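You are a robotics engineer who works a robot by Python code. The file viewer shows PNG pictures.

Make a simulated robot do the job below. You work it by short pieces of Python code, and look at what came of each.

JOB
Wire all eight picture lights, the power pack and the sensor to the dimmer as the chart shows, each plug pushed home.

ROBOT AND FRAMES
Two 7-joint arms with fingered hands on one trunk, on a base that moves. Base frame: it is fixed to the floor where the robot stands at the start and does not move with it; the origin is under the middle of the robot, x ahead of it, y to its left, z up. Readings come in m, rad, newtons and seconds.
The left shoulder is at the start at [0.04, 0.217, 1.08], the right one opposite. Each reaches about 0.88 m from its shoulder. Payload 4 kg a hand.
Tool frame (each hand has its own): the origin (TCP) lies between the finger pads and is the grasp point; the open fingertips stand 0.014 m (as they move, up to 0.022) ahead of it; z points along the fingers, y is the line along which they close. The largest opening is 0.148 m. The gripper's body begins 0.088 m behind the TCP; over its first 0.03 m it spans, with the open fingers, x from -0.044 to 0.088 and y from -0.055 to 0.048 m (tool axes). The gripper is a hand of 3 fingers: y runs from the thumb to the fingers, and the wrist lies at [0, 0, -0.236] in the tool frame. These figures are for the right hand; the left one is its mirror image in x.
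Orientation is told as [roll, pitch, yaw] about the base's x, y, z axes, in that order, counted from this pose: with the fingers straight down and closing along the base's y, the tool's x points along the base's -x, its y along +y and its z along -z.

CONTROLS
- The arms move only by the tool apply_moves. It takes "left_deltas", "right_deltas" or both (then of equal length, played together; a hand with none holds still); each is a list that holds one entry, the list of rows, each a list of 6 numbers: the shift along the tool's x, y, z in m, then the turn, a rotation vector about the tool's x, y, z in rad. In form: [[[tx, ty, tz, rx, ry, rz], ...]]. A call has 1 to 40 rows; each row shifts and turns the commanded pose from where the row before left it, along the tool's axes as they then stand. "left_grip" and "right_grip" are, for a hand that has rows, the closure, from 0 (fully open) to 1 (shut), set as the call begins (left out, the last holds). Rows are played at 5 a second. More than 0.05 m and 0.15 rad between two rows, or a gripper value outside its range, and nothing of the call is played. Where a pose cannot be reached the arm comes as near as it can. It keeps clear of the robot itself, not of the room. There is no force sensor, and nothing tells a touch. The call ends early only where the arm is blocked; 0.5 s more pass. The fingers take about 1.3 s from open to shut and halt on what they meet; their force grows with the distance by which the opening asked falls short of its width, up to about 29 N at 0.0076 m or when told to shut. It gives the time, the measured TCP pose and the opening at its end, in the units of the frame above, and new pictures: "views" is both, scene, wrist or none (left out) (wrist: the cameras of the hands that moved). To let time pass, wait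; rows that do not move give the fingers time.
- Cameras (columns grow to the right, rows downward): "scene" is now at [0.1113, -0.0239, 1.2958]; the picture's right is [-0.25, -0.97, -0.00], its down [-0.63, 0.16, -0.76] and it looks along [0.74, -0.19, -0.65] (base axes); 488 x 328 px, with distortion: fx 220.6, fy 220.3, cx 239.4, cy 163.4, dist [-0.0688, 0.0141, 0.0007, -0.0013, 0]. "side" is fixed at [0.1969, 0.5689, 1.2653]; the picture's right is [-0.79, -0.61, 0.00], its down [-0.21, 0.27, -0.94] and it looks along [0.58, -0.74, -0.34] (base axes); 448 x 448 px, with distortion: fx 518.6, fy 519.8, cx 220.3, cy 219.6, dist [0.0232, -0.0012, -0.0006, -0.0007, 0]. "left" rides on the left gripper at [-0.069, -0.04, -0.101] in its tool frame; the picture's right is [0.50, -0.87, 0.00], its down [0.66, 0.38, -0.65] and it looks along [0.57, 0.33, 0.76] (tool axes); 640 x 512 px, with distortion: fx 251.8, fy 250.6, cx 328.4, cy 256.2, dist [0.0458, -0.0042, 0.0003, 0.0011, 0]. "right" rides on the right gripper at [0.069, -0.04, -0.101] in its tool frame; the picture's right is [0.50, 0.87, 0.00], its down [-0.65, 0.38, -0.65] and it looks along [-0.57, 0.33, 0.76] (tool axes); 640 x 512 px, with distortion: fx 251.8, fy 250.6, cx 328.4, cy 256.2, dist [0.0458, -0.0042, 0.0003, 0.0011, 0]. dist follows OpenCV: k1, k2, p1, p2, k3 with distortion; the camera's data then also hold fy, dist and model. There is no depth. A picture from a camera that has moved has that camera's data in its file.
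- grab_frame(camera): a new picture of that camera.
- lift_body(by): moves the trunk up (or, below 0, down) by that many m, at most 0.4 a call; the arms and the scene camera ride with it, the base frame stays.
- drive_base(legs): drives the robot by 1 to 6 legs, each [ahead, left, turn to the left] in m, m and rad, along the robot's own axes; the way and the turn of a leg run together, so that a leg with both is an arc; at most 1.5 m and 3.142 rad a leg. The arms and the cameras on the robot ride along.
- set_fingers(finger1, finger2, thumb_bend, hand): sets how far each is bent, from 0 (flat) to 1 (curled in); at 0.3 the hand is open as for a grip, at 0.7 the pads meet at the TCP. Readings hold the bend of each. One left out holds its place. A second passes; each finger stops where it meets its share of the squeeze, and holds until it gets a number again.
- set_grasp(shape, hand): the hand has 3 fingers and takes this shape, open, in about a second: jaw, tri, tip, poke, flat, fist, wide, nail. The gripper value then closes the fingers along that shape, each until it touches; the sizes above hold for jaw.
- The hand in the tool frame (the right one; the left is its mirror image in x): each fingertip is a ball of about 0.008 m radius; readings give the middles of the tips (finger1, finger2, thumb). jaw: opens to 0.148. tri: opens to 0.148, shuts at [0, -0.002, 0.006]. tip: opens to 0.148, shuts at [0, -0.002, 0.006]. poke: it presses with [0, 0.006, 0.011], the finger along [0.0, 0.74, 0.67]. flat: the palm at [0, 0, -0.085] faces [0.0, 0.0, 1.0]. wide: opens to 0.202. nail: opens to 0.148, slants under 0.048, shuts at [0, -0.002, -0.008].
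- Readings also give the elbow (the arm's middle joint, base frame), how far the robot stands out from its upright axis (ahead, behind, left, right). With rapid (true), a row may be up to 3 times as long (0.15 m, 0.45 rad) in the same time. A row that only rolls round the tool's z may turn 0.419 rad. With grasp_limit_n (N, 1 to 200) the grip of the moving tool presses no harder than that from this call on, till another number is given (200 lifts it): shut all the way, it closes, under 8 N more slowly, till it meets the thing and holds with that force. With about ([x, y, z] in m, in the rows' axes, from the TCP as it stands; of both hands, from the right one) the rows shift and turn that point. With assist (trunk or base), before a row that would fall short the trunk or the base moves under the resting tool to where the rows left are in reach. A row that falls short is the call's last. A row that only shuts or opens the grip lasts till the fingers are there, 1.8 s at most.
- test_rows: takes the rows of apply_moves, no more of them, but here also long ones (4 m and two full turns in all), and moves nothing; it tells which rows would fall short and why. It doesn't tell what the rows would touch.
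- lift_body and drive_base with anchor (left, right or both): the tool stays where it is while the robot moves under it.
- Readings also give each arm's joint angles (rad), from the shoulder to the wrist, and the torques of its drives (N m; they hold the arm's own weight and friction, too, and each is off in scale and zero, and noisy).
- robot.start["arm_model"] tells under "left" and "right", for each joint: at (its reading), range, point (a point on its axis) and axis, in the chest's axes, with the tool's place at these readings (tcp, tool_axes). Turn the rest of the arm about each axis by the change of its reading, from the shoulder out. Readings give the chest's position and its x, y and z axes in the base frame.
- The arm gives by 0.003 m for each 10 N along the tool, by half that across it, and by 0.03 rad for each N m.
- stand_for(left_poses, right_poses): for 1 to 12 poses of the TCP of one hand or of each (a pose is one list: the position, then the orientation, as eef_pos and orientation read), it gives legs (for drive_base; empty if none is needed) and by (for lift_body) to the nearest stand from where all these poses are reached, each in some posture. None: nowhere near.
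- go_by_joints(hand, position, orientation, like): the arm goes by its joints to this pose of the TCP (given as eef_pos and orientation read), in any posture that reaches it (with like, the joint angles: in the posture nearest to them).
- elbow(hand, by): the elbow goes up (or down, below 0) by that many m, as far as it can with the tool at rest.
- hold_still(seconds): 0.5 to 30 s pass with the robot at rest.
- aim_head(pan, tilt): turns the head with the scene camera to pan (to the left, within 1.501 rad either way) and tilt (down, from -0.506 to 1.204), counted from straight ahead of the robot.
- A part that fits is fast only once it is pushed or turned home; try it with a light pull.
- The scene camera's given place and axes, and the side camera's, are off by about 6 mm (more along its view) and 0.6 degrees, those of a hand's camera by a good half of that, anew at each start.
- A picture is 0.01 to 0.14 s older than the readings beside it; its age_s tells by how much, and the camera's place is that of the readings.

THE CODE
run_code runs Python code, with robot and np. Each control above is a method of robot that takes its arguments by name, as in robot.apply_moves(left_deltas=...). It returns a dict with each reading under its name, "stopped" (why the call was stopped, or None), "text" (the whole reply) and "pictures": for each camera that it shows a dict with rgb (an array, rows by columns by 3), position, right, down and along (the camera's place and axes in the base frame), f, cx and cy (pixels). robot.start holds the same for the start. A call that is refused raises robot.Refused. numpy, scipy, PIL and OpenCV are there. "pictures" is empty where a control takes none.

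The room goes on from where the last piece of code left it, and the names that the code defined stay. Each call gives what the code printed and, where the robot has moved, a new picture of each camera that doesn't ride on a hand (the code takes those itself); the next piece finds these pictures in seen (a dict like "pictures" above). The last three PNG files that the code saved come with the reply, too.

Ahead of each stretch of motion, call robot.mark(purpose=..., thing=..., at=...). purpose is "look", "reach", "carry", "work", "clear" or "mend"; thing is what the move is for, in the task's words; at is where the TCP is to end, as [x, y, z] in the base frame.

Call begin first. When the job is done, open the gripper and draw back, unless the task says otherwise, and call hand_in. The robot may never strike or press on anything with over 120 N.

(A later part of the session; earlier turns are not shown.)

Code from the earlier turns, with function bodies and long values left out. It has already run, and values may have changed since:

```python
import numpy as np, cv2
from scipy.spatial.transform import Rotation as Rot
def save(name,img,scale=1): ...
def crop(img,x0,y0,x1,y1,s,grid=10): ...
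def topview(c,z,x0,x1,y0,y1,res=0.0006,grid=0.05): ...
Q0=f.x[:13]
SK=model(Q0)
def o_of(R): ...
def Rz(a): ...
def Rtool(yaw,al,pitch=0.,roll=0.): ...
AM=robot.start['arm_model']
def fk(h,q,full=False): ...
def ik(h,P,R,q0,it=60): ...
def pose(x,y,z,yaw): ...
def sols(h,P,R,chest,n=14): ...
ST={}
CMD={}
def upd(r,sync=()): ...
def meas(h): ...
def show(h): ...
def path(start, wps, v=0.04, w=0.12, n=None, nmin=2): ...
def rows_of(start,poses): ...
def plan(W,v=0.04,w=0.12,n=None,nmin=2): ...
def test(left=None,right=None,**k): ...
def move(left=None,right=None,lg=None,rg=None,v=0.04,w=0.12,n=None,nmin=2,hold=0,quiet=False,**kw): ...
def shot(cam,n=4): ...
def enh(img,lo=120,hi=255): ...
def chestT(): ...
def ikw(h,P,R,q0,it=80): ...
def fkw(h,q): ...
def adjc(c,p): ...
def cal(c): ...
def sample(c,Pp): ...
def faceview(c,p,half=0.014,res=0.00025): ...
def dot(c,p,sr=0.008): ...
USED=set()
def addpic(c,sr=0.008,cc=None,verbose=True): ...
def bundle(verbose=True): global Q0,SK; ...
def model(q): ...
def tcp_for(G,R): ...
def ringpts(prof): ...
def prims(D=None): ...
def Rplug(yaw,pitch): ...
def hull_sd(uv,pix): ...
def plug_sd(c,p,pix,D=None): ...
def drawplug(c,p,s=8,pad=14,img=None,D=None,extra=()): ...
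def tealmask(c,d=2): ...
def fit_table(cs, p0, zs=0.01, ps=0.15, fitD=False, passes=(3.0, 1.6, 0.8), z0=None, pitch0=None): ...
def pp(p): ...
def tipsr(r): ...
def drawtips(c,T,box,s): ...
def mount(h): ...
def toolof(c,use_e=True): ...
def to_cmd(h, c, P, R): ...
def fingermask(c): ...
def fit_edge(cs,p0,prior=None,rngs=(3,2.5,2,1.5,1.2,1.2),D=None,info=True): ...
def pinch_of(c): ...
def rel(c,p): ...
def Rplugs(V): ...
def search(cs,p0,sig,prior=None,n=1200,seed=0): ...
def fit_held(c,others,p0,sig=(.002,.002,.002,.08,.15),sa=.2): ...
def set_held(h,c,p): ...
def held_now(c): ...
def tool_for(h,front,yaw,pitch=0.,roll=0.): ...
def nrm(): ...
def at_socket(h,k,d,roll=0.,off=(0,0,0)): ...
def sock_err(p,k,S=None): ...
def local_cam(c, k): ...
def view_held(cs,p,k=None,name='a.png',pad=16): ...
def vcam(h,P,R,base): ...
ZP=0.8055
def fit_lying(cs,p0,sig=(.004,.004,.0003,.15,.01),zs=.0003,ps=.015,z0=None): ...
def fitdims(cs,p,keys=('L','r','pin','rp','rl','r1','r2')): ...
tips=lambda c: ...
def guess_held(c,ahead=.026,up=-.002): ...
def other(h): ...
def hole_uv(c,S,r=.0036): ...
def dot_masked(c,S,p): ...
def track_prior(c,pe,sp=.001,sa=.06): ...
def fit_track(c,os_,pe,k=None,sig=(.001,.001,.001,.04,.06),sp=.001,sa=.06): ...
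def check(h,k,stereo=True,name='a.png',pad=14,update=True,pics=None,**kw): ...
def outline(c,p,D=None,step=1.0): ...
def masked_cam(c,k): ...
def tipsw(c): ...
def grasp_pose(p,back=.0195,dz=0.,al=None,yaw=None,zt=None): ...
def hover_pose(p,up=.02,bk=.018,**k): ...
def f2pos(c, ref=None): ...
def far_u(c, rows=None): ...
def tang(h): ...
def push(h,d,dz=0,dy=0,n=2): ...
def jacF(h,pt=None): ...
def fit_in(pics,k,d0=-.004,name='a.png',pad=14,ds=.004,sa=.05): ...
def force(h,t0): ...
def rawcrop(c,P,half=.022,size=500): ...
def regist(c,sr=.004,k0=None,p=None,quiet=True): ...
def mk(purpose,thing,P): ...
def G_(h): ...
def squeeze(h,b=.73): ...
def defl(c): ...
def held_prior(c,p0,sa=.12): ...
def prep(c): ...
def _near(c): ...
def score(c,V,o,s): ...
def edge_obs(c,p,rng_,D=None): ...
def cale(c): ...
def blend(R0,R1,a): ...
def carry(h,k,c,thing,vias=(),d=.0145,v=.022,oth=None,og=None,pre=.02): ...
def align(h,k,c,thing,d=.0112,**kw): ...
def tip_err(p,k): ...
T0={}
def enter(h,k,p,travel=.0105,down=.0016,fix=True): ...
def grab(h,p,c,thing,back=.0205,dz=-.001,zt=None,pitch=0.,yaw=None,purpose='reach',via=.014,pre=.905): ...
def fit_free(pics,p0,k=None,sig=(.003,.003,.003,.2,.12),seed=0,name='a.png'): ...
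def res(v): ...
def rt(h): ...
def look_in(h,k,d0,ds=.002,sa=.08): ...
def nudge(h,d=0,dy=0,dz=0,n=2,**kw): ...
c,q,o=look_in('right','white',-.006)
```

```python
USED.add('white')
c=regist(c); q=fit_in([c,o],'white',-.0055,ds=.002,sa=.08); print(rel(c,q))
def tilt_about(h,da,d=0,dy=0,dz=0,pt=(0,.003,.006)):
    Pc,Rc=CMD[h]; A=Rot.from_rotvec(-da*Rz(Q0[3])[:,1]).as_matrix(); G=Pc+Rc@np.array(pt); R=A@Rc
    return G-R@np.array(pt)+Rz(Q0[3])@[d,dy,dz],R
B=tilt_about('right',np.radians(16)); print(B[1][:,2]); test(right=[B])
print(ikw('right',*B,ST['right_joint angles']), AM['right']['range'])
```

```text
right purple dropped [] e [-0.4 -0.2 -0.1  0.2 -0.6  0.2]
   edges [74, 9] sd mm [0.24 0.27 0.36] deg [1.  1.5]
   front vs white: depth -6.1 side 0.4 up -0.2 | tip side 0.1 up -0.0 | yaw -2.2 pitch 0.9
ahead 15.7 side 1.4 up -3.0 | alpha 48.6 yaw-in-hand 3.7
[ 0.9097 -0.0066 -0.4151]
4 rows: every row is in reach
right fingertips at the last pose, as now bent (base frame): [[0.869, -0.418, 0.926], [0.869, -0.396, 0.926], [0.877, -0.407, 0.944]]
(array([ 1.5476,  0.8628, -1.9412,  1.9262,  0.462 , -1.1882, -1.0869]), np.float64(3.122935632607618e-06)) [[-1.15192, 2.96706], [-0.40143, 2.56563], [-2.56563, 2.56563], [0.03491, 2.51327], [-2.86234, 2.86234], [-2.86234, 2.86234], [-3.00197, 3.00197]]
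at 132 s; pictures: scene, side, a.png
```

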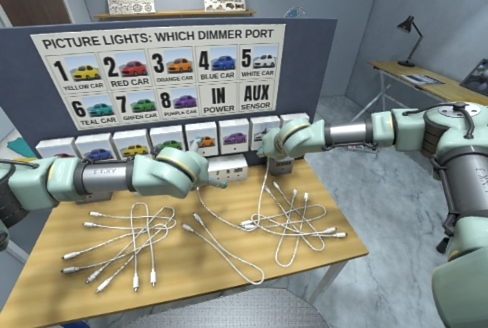

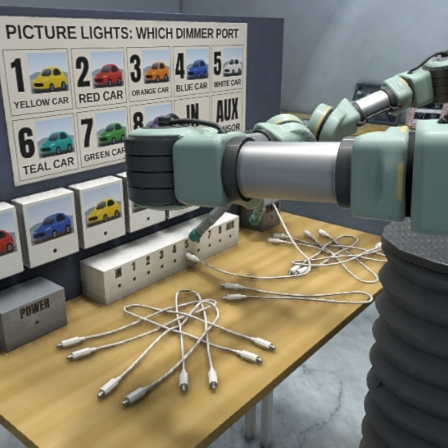

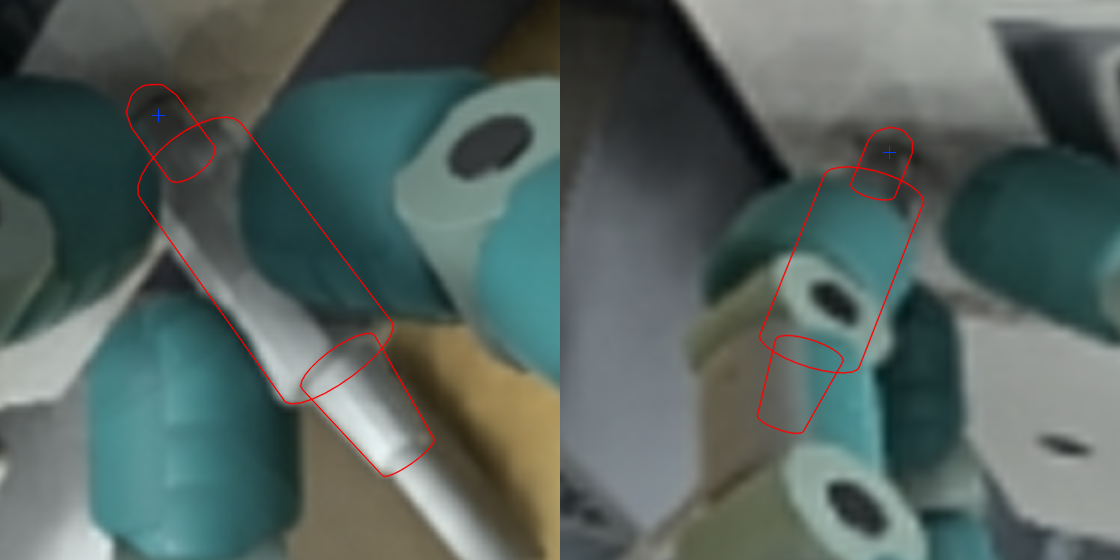

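```python
B=tilt_about('right',np.radians(16),d=.004,dy=-.0005)
move(right=[B],n=6,quiet=True)
c,q,o=look_in('right','white',-.006); show('right')
```

```text
right AUX,purple,SENSOR dropped [] e [-0.4 -0.  -0.3 -1.4 -0.5 -0.2]
   left p3,p4,p6,p7,p8,AUX,orange,purple,teal dropped [] e [ 0.3 -0.1  0.4 -0.5 -0.4 -0.3]
   edges [74, 2] sd mm [0.36 0.29 0.3 ] deg [1.1 1.3]
   front vs white: depth -6.3 side 0.2 up -0.4 | tip side 0.0 up 0.2 | yaw -1.3 pitch 3.8
  defl 5.9 ahead 14.0 side 0.5 up -6.4 | alpha 61.6 yaw-in-hand 2.7 F 5.3 thumb gap 4.4
right t=134.1 pos [ 0.8663 -0.4066  0.9313] m-c mm [-2.9 -1.  -1.1] rot [ 0.003 -0.001 -0.   ] gap 0.006 q [ 1.52  0.86 -1.92  1.91  0.46 -1.18 -1.11] elb [ 0.5  -0.62  1.13]
   tips [[8.9, 2.6, 5.6], [-9.2, 1.9, 5.4], [0.0, -15.9, 6.3]] bend [0.69, 0.69, 0.65]
at 134 s; pictures: scene, side, a.png
```

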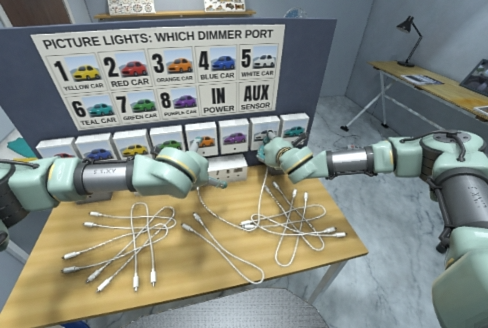

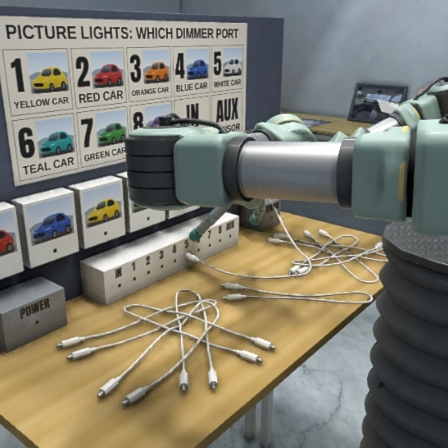

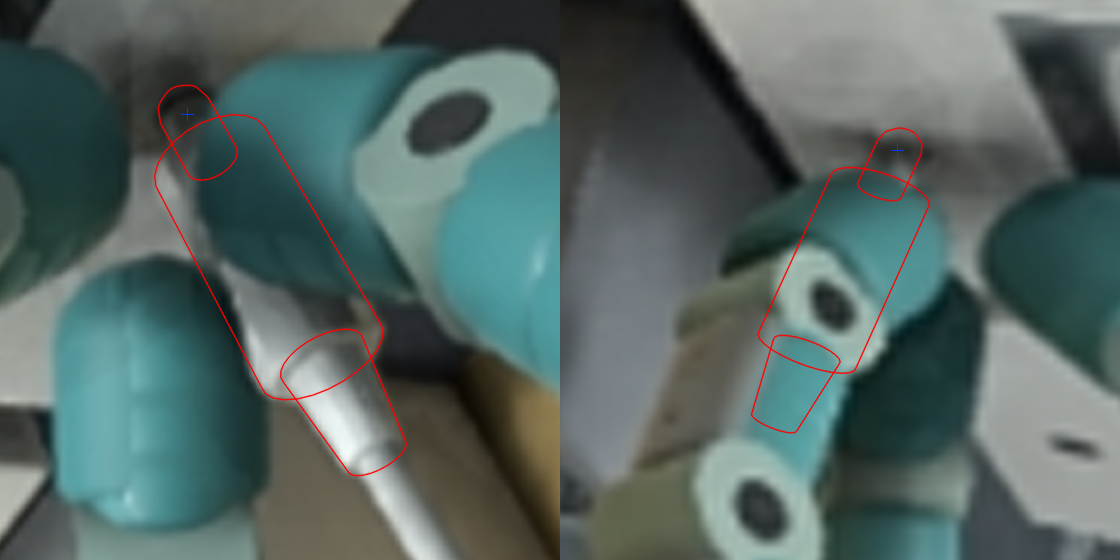

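```python
Pc,Rc=CMD['right']; B=Rz(Q0[3])
G,_=pinch_of(c); X=Rplug(q[3],q[4])[:,0]; Pt,Rt=toolof(c); Gt=q[:3]-.033*X; d=Gt-(Pt+Rt@[0,.003,.006]); print(d)
base=Pc-.0025*nrm()
mk('work','plug in the white light: grip behind its shoulder',base+d)
move(right=[(base+[0,0,.0005],Rc)],rg=.87,n=2,quiet=True,grasp_limit_n=200)
c=regist(shot('right',3)); o=regist(shot('left',3)); q=fit_in([c,o],'white',-.006,ds=.002,sa=.15); print(rel(c,q),defl(c)); show('right')
```

```text
[-0.0187  0.0005 -0.0068]
   right AUX,purple,SENSOR dropped [] e [-0.5  0.9  0.4 -0.4 -1.3 -0.9]
   left p3,p4,p6,p7,p8,AUX,orange,purple,teal dropped [] e [ 0.1 -0.2  0.4 -0.3 -0.3 -0.2]
   edges [88, 0] sd mm [0.66 0.35 0.39] deg [1.5 2.1]
   front vs white: depth -7.4 side -0.1 up 0.1 | tip side 0.1 up 0.2 | yaw 1.3 pitch 0.8
ahead 15.1 side 1.1 up -3.6 | alpha 64.9 yaw-in-hand 0.2 5.4
right t=135.2 pos [ 0.8662 -0.4078  0.9331] m-c mm [-0.5 -2.2  0.2] rot [ 0.003 -0.003 -0.   ] gap 0.0177 q [ 1.53  0.87 -1.91  1.92  0.45 -1.18 -1.11] elb [ 0.5  -0.62  1.13]
   tips [[13.3, 5.5, 5.0], [-14.2, 5.3, 4.2], [0.4, -17.2, 6.3]] bend [0.67, 0.67, 0.65]
at 135 s; pictures: scene, side, a.png
```

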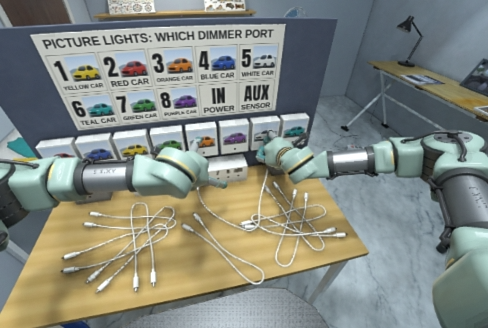

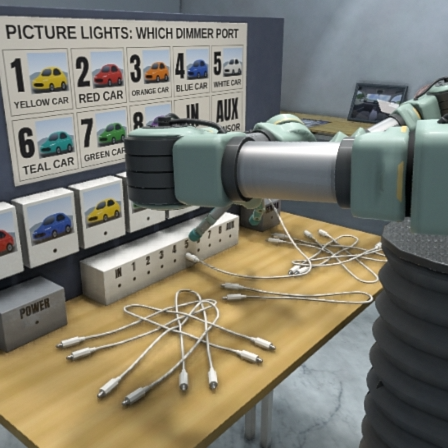

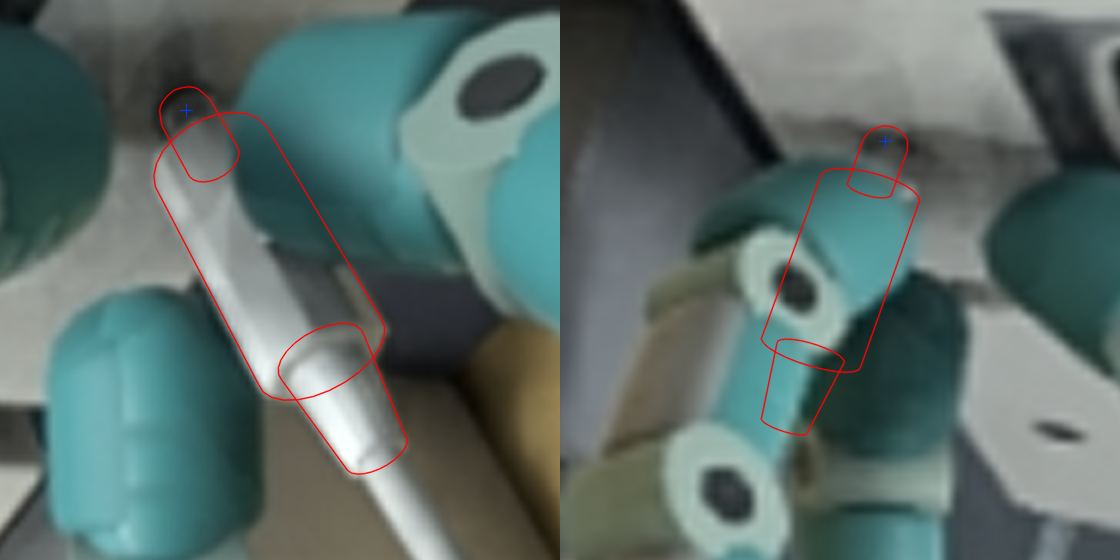

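```python
c=regist(shot('right',4)); print(far_u(c),c['tips'],c['t'])
r=robot.grab_frame(camera='right'); print(r['text'][:900])
save('a.png',crop(c['rgb'],260,150,420,400,4,20))
```

```text
right AUX,purple,SENSOR dropped [] e [-0.5  0.9  0.4 -0.4 -1.3 -0.8]
[np.float64(323.9), np.float64(325.2)] [[ 0.0133  0.0055  0.005 ]
 [-0.0142  0.0053  0.0042]
 [ 0.0004 -0.0172  0.0063]] 135.2
taken
at 135 s; pictures: a.png
```

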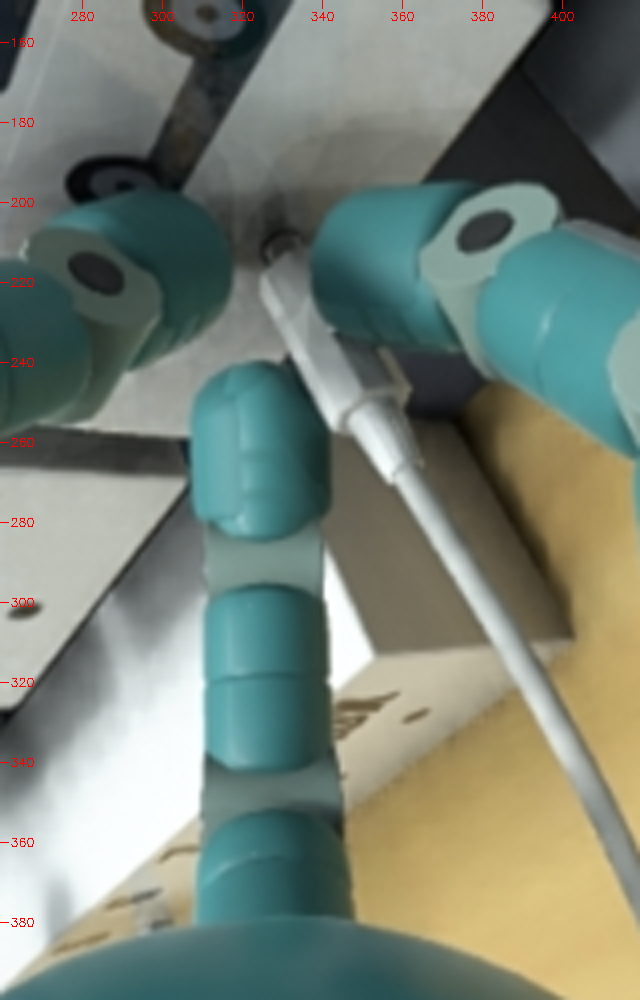

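```python
Pc,Rc=CMD['right']; Pt,Rt=toolof(c); X=Rplug(q[3],q[4])[:,0]
Gt=SK['white']-(.0068+.033)*nrm()+[0,0,-.001]; d=Gt-(Pt+Rt@[0,.003,.006]); print(d)
move(right=[(Pc+[d[0]*.7,d[1],d[2]*.3],Rc),(Pc+d,Rc)],rg=.83,n=4,quiet=True,grasp_limit_n=200)
c=regist(shot('right',3)); o=regist(shot('left',3)); q=fit_in([c,o],'white',-.0068,ds=.002,sa=.15); print(rel(c,q),defl(c)); show('right')
```

```text
[-0.0195  0.0002 -0.0061]
   right p3,p4,p6,purple,SENSOR dropped [] e [-0.6  0.3 -0.2  0.8 -1.1 -0.4]
   left p3,p4,p6,p7,p8,AUX,orange,purple dropped [] e [ 0.1 -0.2  0.4 -0.4  0.2 -0. ]
   edges [91, 43] sd mm [0.23 0.17 0.17] deg [0.6 0.7]
   front vs white: depth -5.5 side 0.3 up -1.0 | tip side -0.3 up -0.0 | yaw -3.4 pitch 5.9
ahead 37.2 side -1.8 up 2.4 | alpha 59.7 yaw-in-hand 4.9 0.1
right t=136.4 pos [ 0.8468 -0.4083  0.9268] m-c mm [-0.4 -2.9  0.1] rot [ 0.001 -0.003 -0.   ] gap 0.0252 q [ 1.5   0.89 -1.91  1.98  0.44 -1.24 -1.08] elb [ 0.49 -0.63  1.13]
   tips [[17.4, 10.3, 6.2], [-18.0, 9.9, 5.9], [-0.3, -21.1, 6.4]] bend [0.63, 0.63, 0.63]
at 136 s; pictures: scene, side, a.png
```

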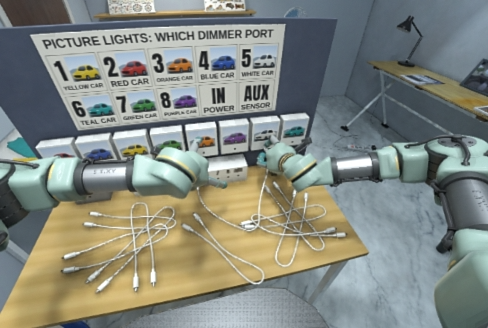

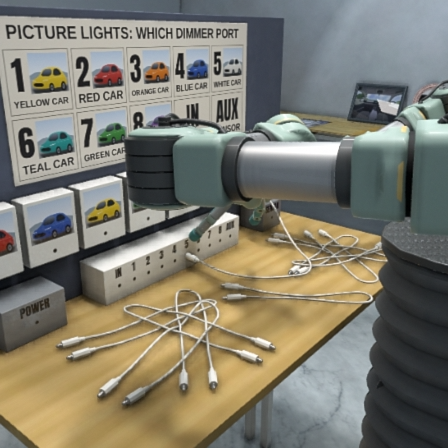

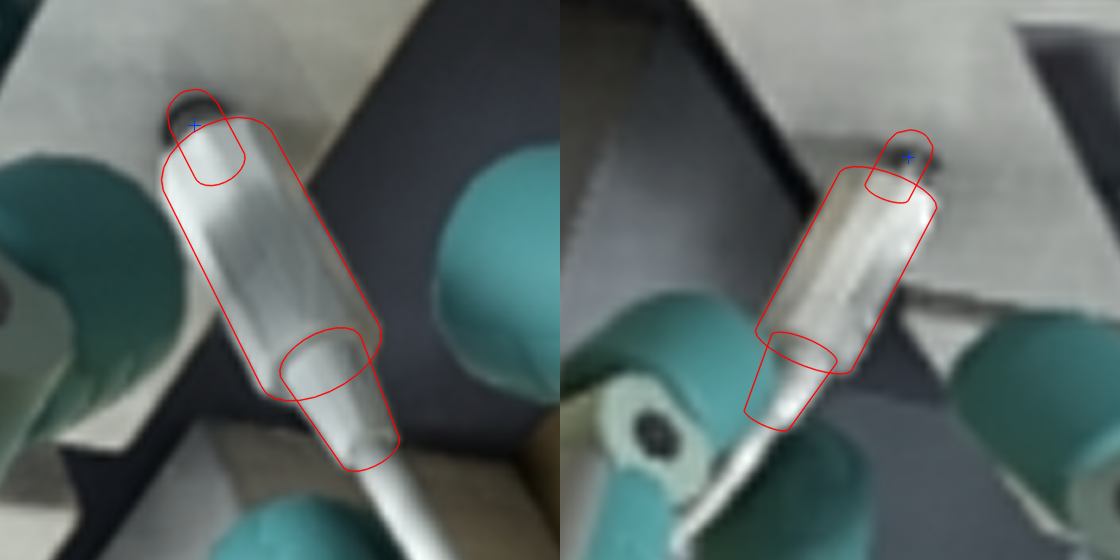

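```python
mk('work','push the plug home in the white light',CMD['right'][0]+.008*nrm())
T0['right']=np.array(ST['right_joint torques'])
squeeze('right')
nudge('right',.0135,0,-.001,n=5)
c,q,o=look_in('right','white',-.001); show('right')
```

```text
tips [[8.5, 1.7, 4.8], [-7.7, 1.8, 5.1], [-0.3, -21.1, 6.4]]
   right p6,AUX,purple,SENSOR dropped [] e [-0.3 -0.  -0.1 -1.1 -1.1 -0. ]
   left p3,p4,p6,p7,p8,AUX,orange,purple dropped [] e [-0.2 -0.3  0.1  0.5  0.3  0.6]
   edges [29, 31] sd mm [0.73 0.2  0.21] deg [1.2 1.1]
   front vs white: depth -0.5 side -0.2 up -0.2 | tip side -0.4 up -0.2 | yaw -0.8 pitch -0.5
  defl 5.1 ahead 33.7 side -0.4 up -1.2 | alpha 65.9 yaw-in-hand 2.2 F 12.4 thumb gap 14.6
right t=138.9 pos [ 0.8542 -0.4075  0.9239] m-c mm [-6.5 -1.8 -1.8] rot [0.002 0.004 0.002] gap 0.0071 q [ 1.5   0.88 -1.91  1.95  0.44 -1.2  -1.09] elb [ 0.5  -0.63  1.12]
   tips [[8.4, -0.8, 2.3], [-8.0, -0.3, 3.7], [-0.3, -21.1, 6.4]] bend [0.71, 0.71, 0.63]
at 139 s; pictures: scene, side, a.png
```

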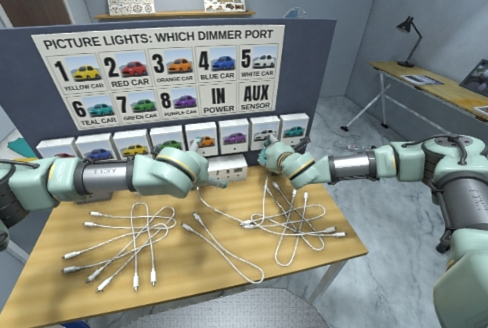

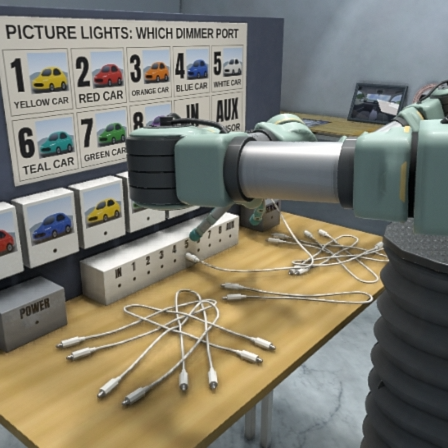

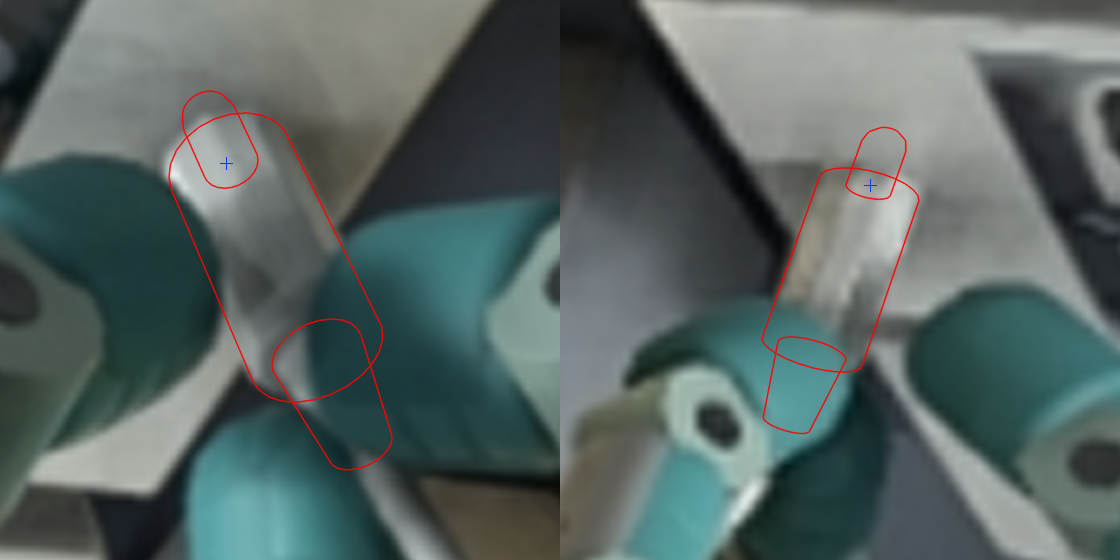

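```python
P0=toolof(c)[0]
nudge('right',.004,0,0,n=2)
c,q,o=look_in('right','white',-.0005); show('right'); print(toolof(c)[0]-P0)
```

```text
right purple,SENSOR dropped [] e [-0.9  0.6 -2.1 -1.4 -0.9 -1.9]
   left p3,p4,p6,p7,p8,AUX,orange,purple dropped [] e [ 0.9  0.7  1.1 -0.2  1.5  0.3]
   edges [41, 33] sd mm [0.77 0.21 0.23] deg [0.7 0.8]
   front vs white: depth -0.0 side -0.5 up -0.3 | tip side -0.2 up -0.2 | yaw 1.8 pitch 0.3
  defl 2.8 ahead 29.3 side 2.2 up 4.6 | alpha 65.0 yaw-in-hand -0.3 F 7.6 thumb gap 9.5
right t=140.2 pos [ 0.8576 -0.4074  0.9266] m-c mm [-7.1 -1.6  0.9] rot [0.003 0.002 0.003] gap 0.0136 q [ 1.5   0.87 -1.91  1.93  0.44 -1.19 -1.1 ] elb [ 0.5  -0.62  1.12]
   tips [[8.0, 6.7, 6.0], [-7.8, 5.5, 5.6], [-0.3, -21.1, 6.4]] bend [0.69, 0.69, 0.63]
[0.0051 0.0007 0.0008]
at 141 s; pictures: scene, side, a.png
```

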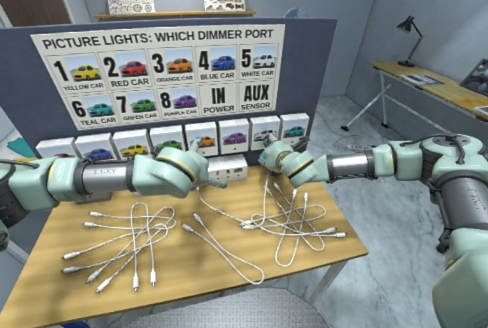

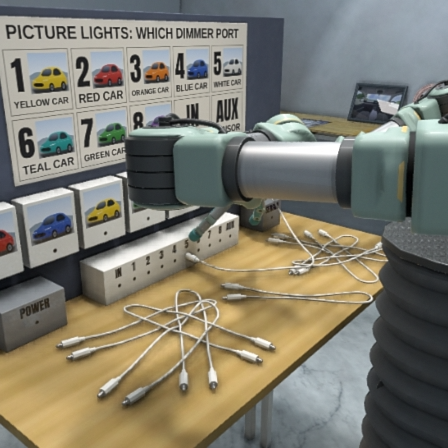

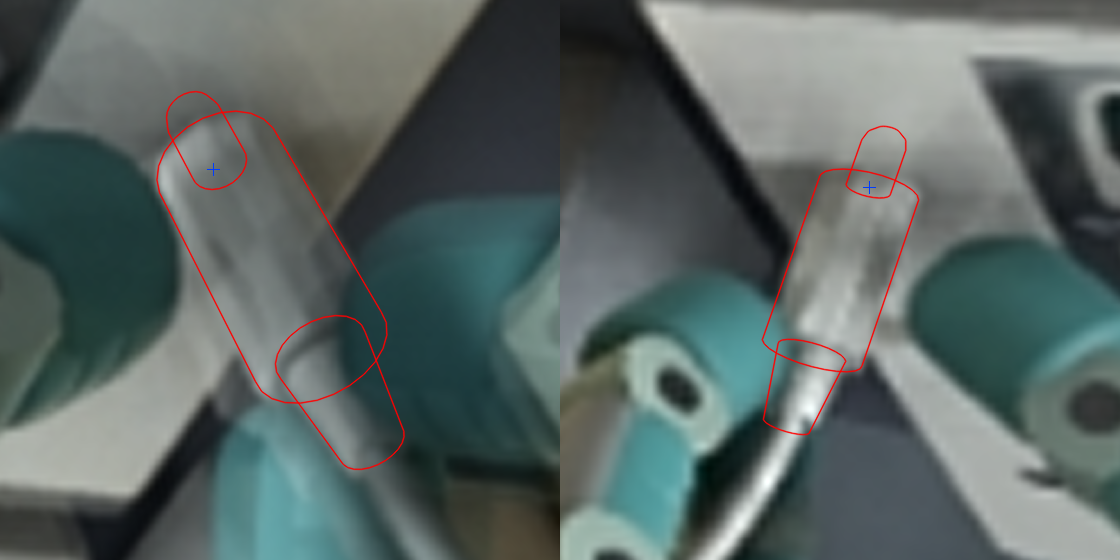

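```python
Pc,Rc=CMD['right']; mk('clear','plug in the white light',Pc-.028*nrm()+[0,0,.01])
move(right=[(Pc-.011*nrm(),Rc),(Pc-.028*nrm()+[0,0,.010],Rc)],rg=.75,n=5,quiet=True)
c=regist(shot('right',4)); o=regist(shot('left',4)); q=fit_in([c,o],'white',0,ds=.004,sa=.1); show('right')
sc=shot('scene',6)
save('b.png',topview(cal(sc),ZP,.49,.9,-.62,.32,res=.0008))
```

```text
right p3,p4,p6,AUX,orange,purple,SENSOR dropped [] e [-0.4  0.2 -0.  -1.2  0.1 -1.4]
   left p3,p4,p6,p7,p8,AUX,orange,purple dropped [] e [ 1.   0.8  1.  -0.2  1.5  0.3]
   edges [70, 54] sd mm [0.3  0.2  0.18] deg [0.6 0.5]
   front vs white: depth -0.1 side 0.1 up 0.1 | tip side 0.0 up -0.0 | yaw -0.5 pitch -0.8
right t=142.2 pos [ 0.836  -0.4071  0.9363] m-c mm [-0.7 -2.   0.6] rot [ 0.004 -0.003 -0.   ] gap 0.0379 q [ 1.51  0.92 -1.9   2.04  0.46 -1.28 -1.08] elb [ 0.49 -0.63  1.13]
   tips [[22.7, 12.8, 5.5], [-21.4, 12.7, 6.5], [0.8, -26.8, 6.2]] bend [0.6, 0.6, 0.59]
at 142 s; pictures: scene, side, a.png, b.png
```

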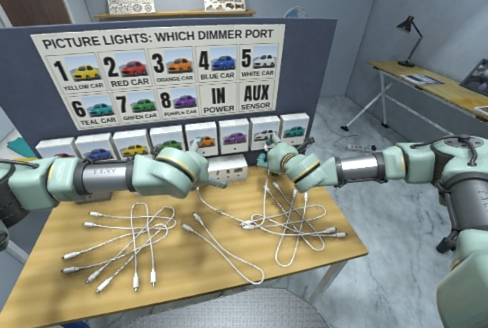

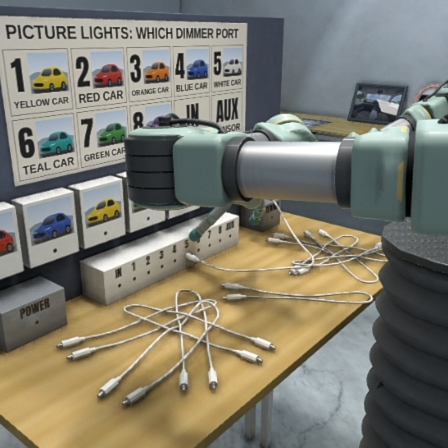

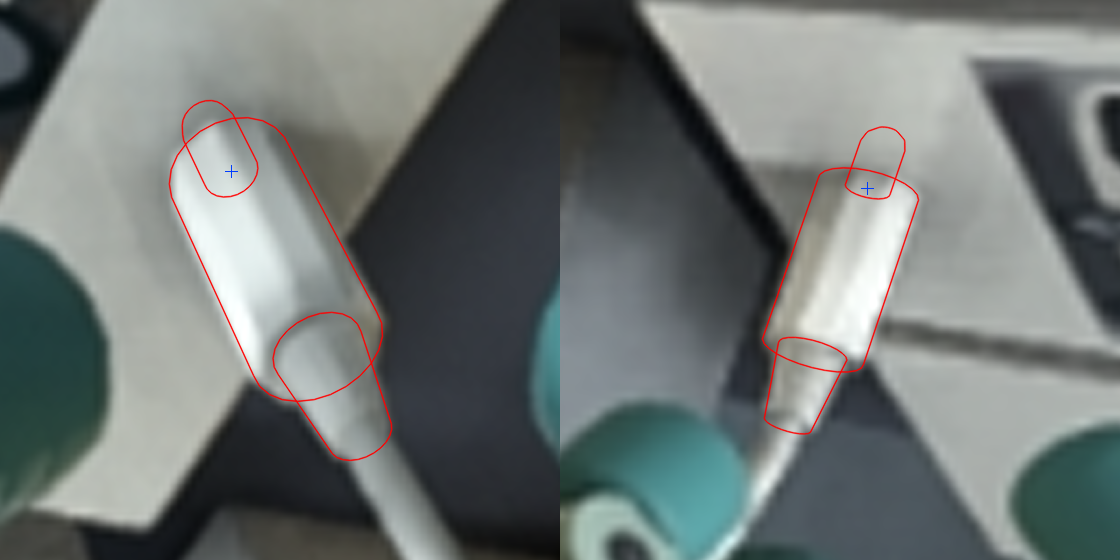

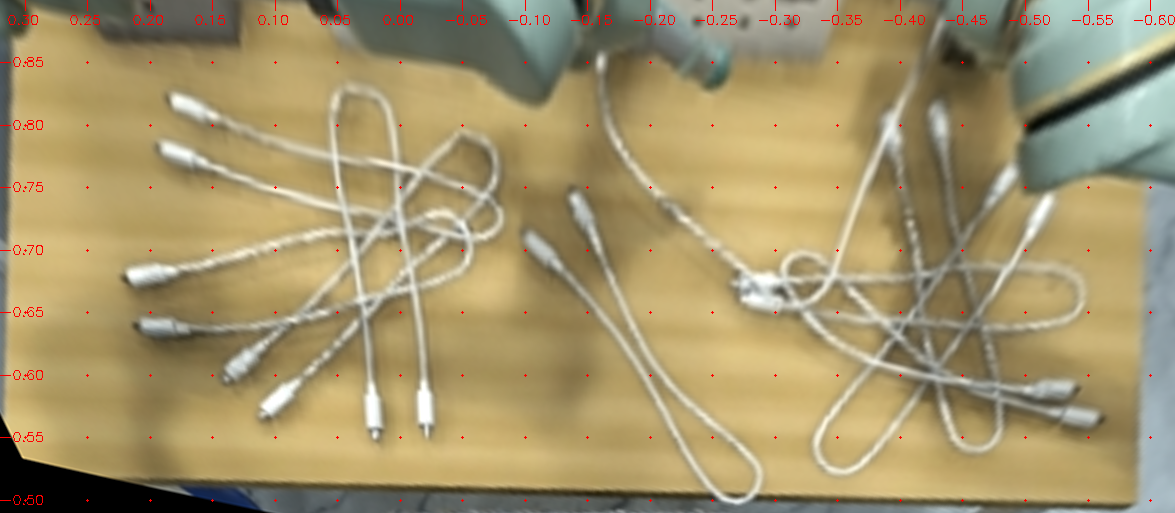

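```python
sd=shot('side',8)
save('a.png',np.hstack([c['rgb'],o['rgb']]))
save('b.png',np.hstack([topview(cal(sc),ZP,.49,.9,-.62,-.2,res=.0006),topview(cale(c),ZP,.49,.9,-.62,-.2,res=.0006)]))
save('c.png',crop(sd['rgb'],160,170,420,330,5,20))
```

```text
at 142 s; pictures: a.png, b.png, c.png
```

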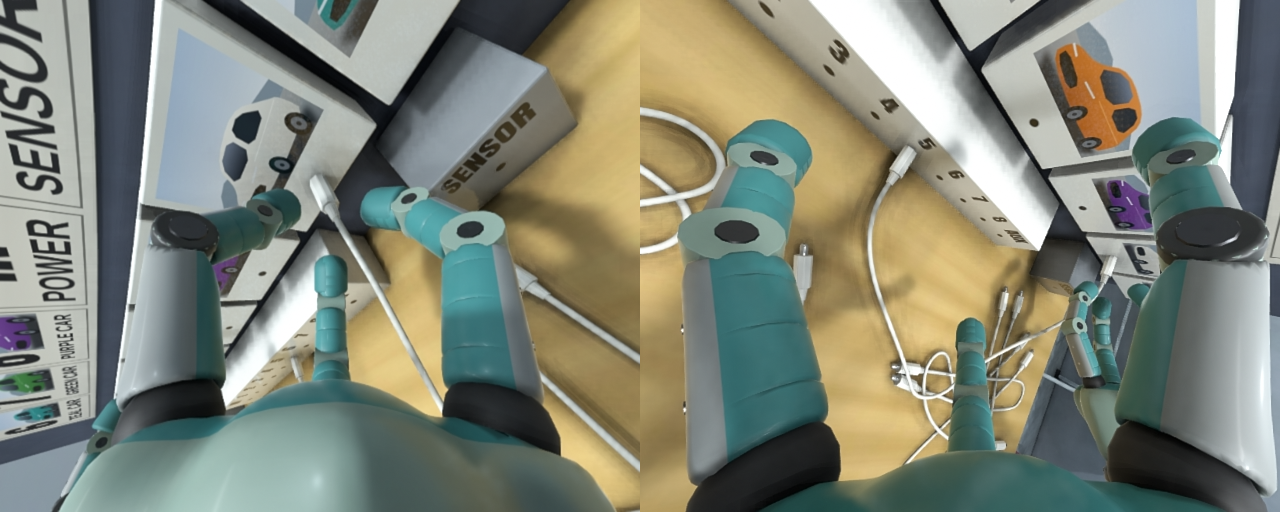

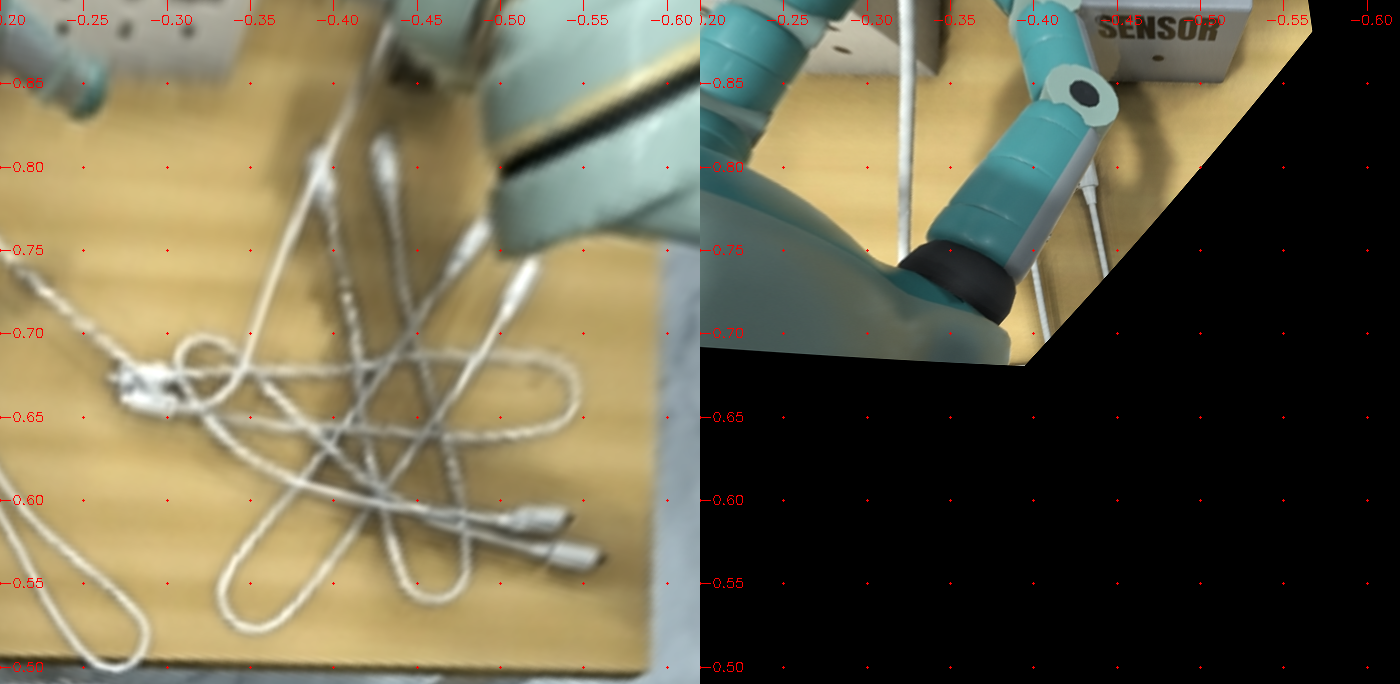

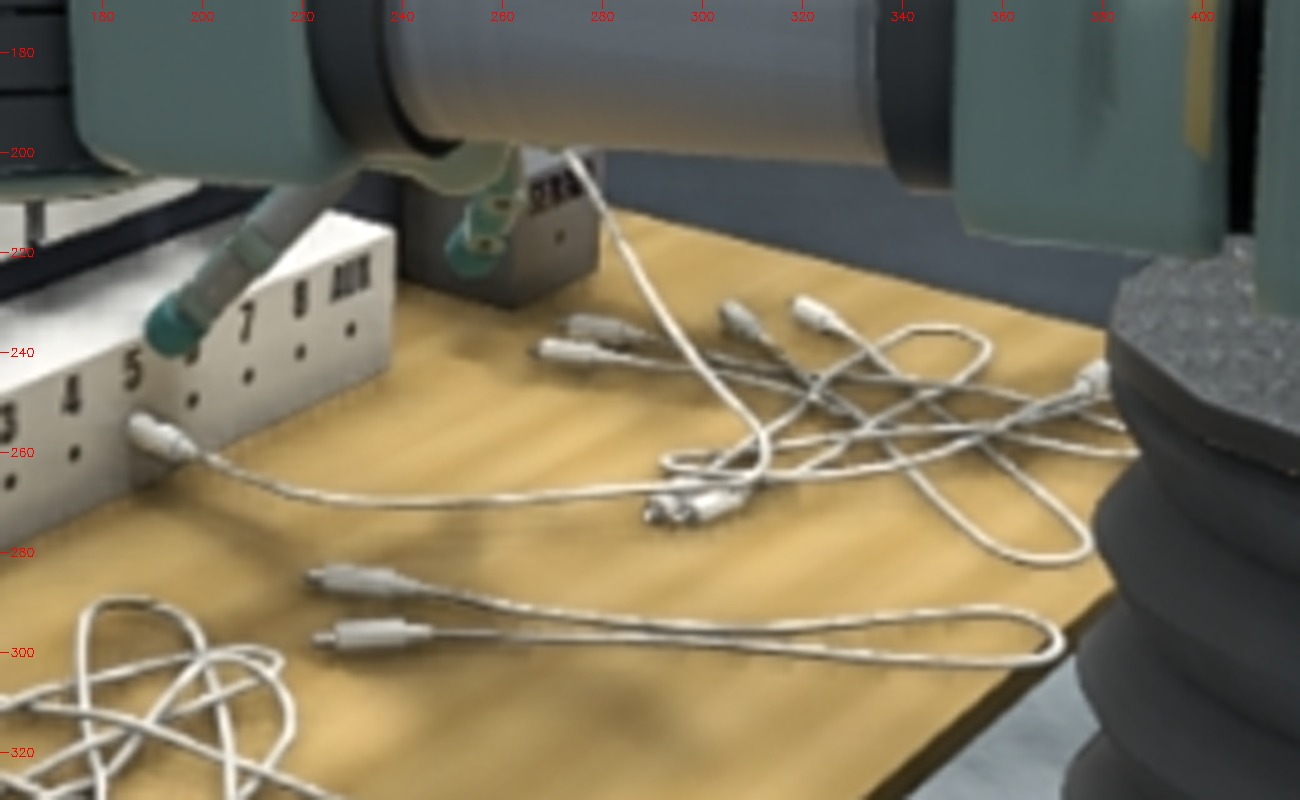

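```python
code='''
OFF={'right':np.array([.0008,-.0008,.0003])}
def info(h): 
    P,R=meas(h); print('  %s t=%.1f m-c'%(h,ST['time_s']),np.round(1e3*(P-CMD[h][0]),1),'q',np.round(ST[h+'_joint angles'],2))
def approach(h,p,thing,vias=(),oth=None,og=None,v=.035,z0=None,sig=(.004,.004,.0003,.12,.01),ps=.015,stereo=False,purpose='reach',up=.02):
    B=hover_pose(p,up=up,zt=z0); mk(purpose,thing,grasp_pose(p,zt=z0)[0]); Rc=CMD[h][1]
    W=[(np.array(P,float),blend(Rc,B[1],a) if np.isscalar(a) else a) for P,a in vias]+[B]; a={h:W,G_(h):.80}
    if oth is not None:
        a[other(h)]=oth
        if og is not None: a[G_(other(h))]=og
    move(**a,v=v,quiet=True); info(h)
    return see(h,p,z0,sig,ps,stereo)
def see(h,p,z0=None,sig=(.002,.002,.0003,.08,.01),ps=.015,stereo=False):
    c=regist(shot(h,4)); os_=[regist(shot(other(h),4))] if stereo else []
    q,cs=fit_lying([c]+os_,p,sig=sig,z0=z0,ps=ps,zs=.0003 if z0 is None else .002)
    save('a.png',np.hstack([drawplug(x,q,pad=22) for x in cs]+[cv2.resize(c['rgb'],(700,560))])); return c,q
def pinch(h,p,c,thing,back=.0197,dz=.0002,zt=None,pre=.89,go=True):
    P,R=grasp_pose(p,back,dz,zt=zt); Pc,Rc=to_cmd(h,c,P,R); mc=meas(h)[0]-CMD[h][0]; Pc=Pc+[0,0,.5*mc[2]]; mk('reach',thing,Pc)
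    move(**{h:[(Pc+[0,0,.010]-.002*Rz(p[3])[:,0],Rc),(Pc,Rc)],G_(h):pre},v=.007,nmin=4,grasp_limit_n=200,quiet=True); info(h)
    c1=regist(shot(h,3)); q,cs1=fit_lying([c1],p,sig=(.0015,.0015,.0003,.06,.01),z0=zt)
    Pt,Rt=toolof(c1); G=Pt+Rt@[0,.0074,.006]; X=Rz(q[3])[:,0]; a=(q[:3]-G)@X; sd=(q[:3]-G)@Rz(q[3])[:,1]; zz=G[2]-q[2]; dfl=defl(c1)
    print('  before squeeze: behind %.1f side %.1f tips above axis %.1f defl %.1f yaw err %.1f'%(a*1e3,sd*1e3,zz*1e3,dfl,np.degrees(np.arcsin(Rt[:,0]@X))))
    if not(go and .0178<a<.0218 and abs(sd)<.0022 and -.0012<zz<.0024):
        save('a.png',drawplug(cs1[0],q,pad=14),.75); print('  NOT squeezed'); return c1,q
    return close_on(h,a,cs1[0],q)
def close_on(h,a,c1=None,q=None):
    squeeze(h); c2=regist(shot(h,4))
    q2,cs2=fit_held(c2,[],guess_held(c2,a,-.003),sig=(.0015,.0015,.0015,.04,.04),sa=.04); print('  after squeeze: defl',defl(c2)); set_held(h,c2,q2)
    save('a.png',np.hstack(([drawplug(c1,q,pad=14)] if c1 else [])+[drawplug(cs2[0],q2,pad=14)]),.6); return c2,q2
def check2(h,k,**kw):
    c,p,os_=check(h,k,**{'sp':.0015,'sig':(.0015,.0015,.0015,.05,.06),**kw}); print('  defl',defl(c))
    p1,_=fit_held(c,[],p+[.0005,.0005,-.0005,0,0],sig=(.0015,.0015,.0015,.04,.04),sa=.04); print(' own only',end=''); sock_err(p1,k)
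    return c,p,os_
def look_in(h,k,d0,ds=.002,sa=.08,stereo=True,name='a.png'):
    USED.add(k); c=regist(shot(h,3)); os_=[regist(shot(other(h),3))] if stereo else []; q=fit_in([c]+os_,k,d0,ds=ds,sa=sa,name=name)
    print('  defl',defl(c),rel(c,q),'F',force(h,T0[h]),'thumb gap %.1f'%(1e3*((SK[k]-tipsw(c)[2])@nrm()-.008))); return c,q,os_
def nudge(h,d=0,dy=0,dz=0,n=2,**kw):
    Pc,Rc=CMD[h]; move(**{h:[(Pc+Rz(Q0[3])@[d,dy,dz],Rc)]},n=n,quiet=True,**kw)
def enter(h,k,p,travel=.011,down=.0006,fix=1.,**kw):
    e=tip_err(p,k); B=Rz(Q0[3]); Pc,Rc=CMD[h]; T0[h]=np.array(ST[h+'_joint torques']); mk('work','start the plug into '+k,Pc+nrm()*(-e[0]+.004))
    A=Pc-B@np.array([0,e[1],e[2]])*fix+nrm()*max(0,-e[0]-.0003)*.5
    E=Pc-B@np.array([0,e[1],e[2]])*fix+nrm()*(-e[0]+travel)-[0,0,down]
    ps=[(A,Rc)]+[(A+(E-A)*a-np.array([0,0,-down])*(a-a*a),Rc) for a in(.15,.33,.55,.77,.93,1.)]
    upd(robot.apply_moves(**{h+'_deltas':[rows_of(CMD[h],ps)]})); CMD[h]=ps[-1]; info(h)
    return look_in(h,k,-.0056,**kw)
def back_grip(h,k,c,q,**kw):
    # open and slide the tips back to the strain relief
    Pc,Rc=CMD[h]; Pt,Rt=toolof(c); Pm=meas(h)[0]; dep=(q[:3]-SK[k])@nrm()
    Gt=SK[k]+(dep-.033)*nrm()+[0,0,-.001]; d=Gt-(Pt+Rt@[0,.003,.006]); mc=Rz(Q0[3]).T@(Pm-Pc)
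    E=Pc+d+Rz(Q0[3])@[mc[0]+.0004,0,mc[2]*.7]; mk('work','grip behind the shoulder of the plug in '+k,E)
    A=Pc+nrm()*(mc[0]-.0015)
    ps=[(A,Rc),(A,Rc)]+[(A+(E-A)*a,Rc) for a in(.25,.6,.88,1.)]
    upd(robot.apply_moves(**{h+'_deltas':[rows_of(CMD[h],ps)],h+'_grip':.84},grasp_limit_n=200)); CMD[h]=ps[-1]; info(h)
    return look_in(h,k,dep,sa=.12,**kw)
def seat(h,k,c,q,extra=.0105,down=.001,**kw):
    dep=(q[:3]-SK[k])@nrm(); Pt,Rt=toolof(c); g=Rz(Q0[3]).T@(Pt+Rt@[0,.003,.006]-SK[k]); print('  pinch point vs socket',np.round(g*1e3,1))
    mk('work','push the plug home in '+k,CMD[h][0]+.008*nrm()); T0[h]=np.array(ST[h+'_joint torques']); squeeze(h)
    nudge(h,(-.033-g[0])+extra,-g[1]*.6,-down-(g[2]+.001)*.6,n=6); info(h)
    return look_in(h,k,-.0005,**kw)
def release(h,k,back=.026,up=.014,**kw):
    Pc,Rc=CMD[h]; mc=(meas(h)[0]-Pc)@nrm(); E=Pc-back*nrm()+[0,0,up]; mk('clear','plug in '+k,E)
    move(**{h:[(Pc+(mc-.004)*nrm(),Rc),(E,Rc)],G_(h):.80},n=5,quiet=True)
    return look_in(h,k,0,ds=.004,**kw)
'''
exec(code); open('lib.py','a').write(code)
pa,cs=fit_lying([o,c],[.814,-.428,ZP,.19,0],sig=(.003,.003,.0003,.05,.01))
pb,cs2=fit_lying([o],[.805,-.390,ZP,.19,0],sig=(.003,.003,.0003,.05,.01))
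save('a.png',np.hstack([drawplug(x,pa,pad=20) for x in cs]+[drawplug(cs2[0],pb,pad=20)]),.7)
B=hover_pose(pa); Pc,Rc=CMD['right']; print(B[0])
V=[(Pc+[-.025,-.03,.004],.2),(B[0]+[0,-.025,.045],.7)]
test(right=[(np.array(P),blend(Rc,B[1],a)) for P,a in V]+[B])
```

```text
edges [70, 88] sd mm [0.19 0.17 0.22] deg [0.4 0.6]
front [ 0.8132 -0.4282  0.8053] yaw 10.5 pitch 0.0
   edges [68] sd mm [0.36 0.55 0.36] deg [1.6 0.9]
front [ 0.8046 -0.3889  0.8055] yaw 19.7 pitch -0.0
[ 0.7765 -0.435   0.835 ]
6 rows: every row is in reach
right fingertips at the last pose, as now bent (base frame): [[0.777, -0.46, 0.82], [0.769, -0.416, 0.82], [0.798, -0.433, 0.851]]
at 142 s; pictures: scene, side, a.png
```

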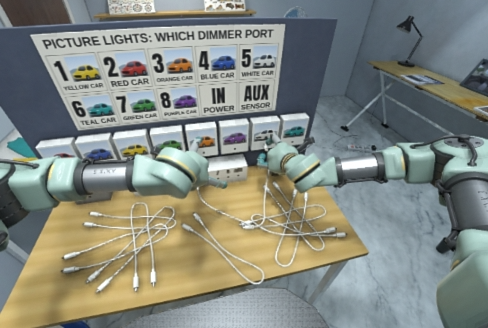

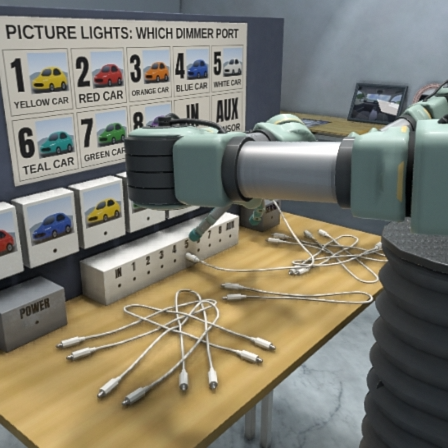

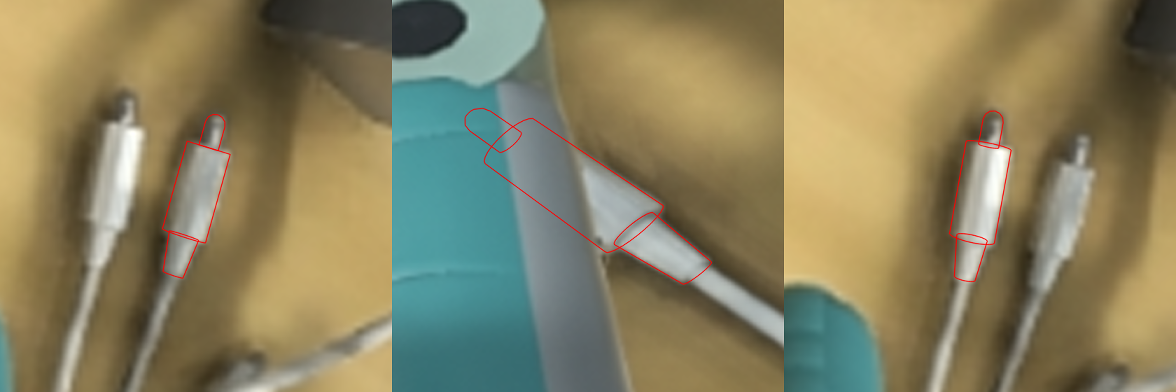

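```python
V=[(Pc+[-.03,-.025,.008],.3),(B[0]+[0,-.025,.04],.85)]
c,q=approach('right',pa,'plug for the sensor',vias=V,v=.028,sig=(.002,.002,.0003,.06,.01))
```

```text
right t=144.3 m-c [-1.5 -1.4 -0.4] q [ 1.48  1.05 -2.04  2.    0.46 -0.86 -1.4 ]
   right yellow,green,orange,purple,SENSOR dropped [] e [ 0.2 -0.2 -0.5 -0.7 -0.5 -0.5]
   edges [130] sd mm [0.24 0.23 0.3 ] deg [0.4 0.7]
front [ 0.8133 -0.4276  0.8054] yaw 11.2 pitch 0.2
at 144 s; pictures: scene, side, a.png
```

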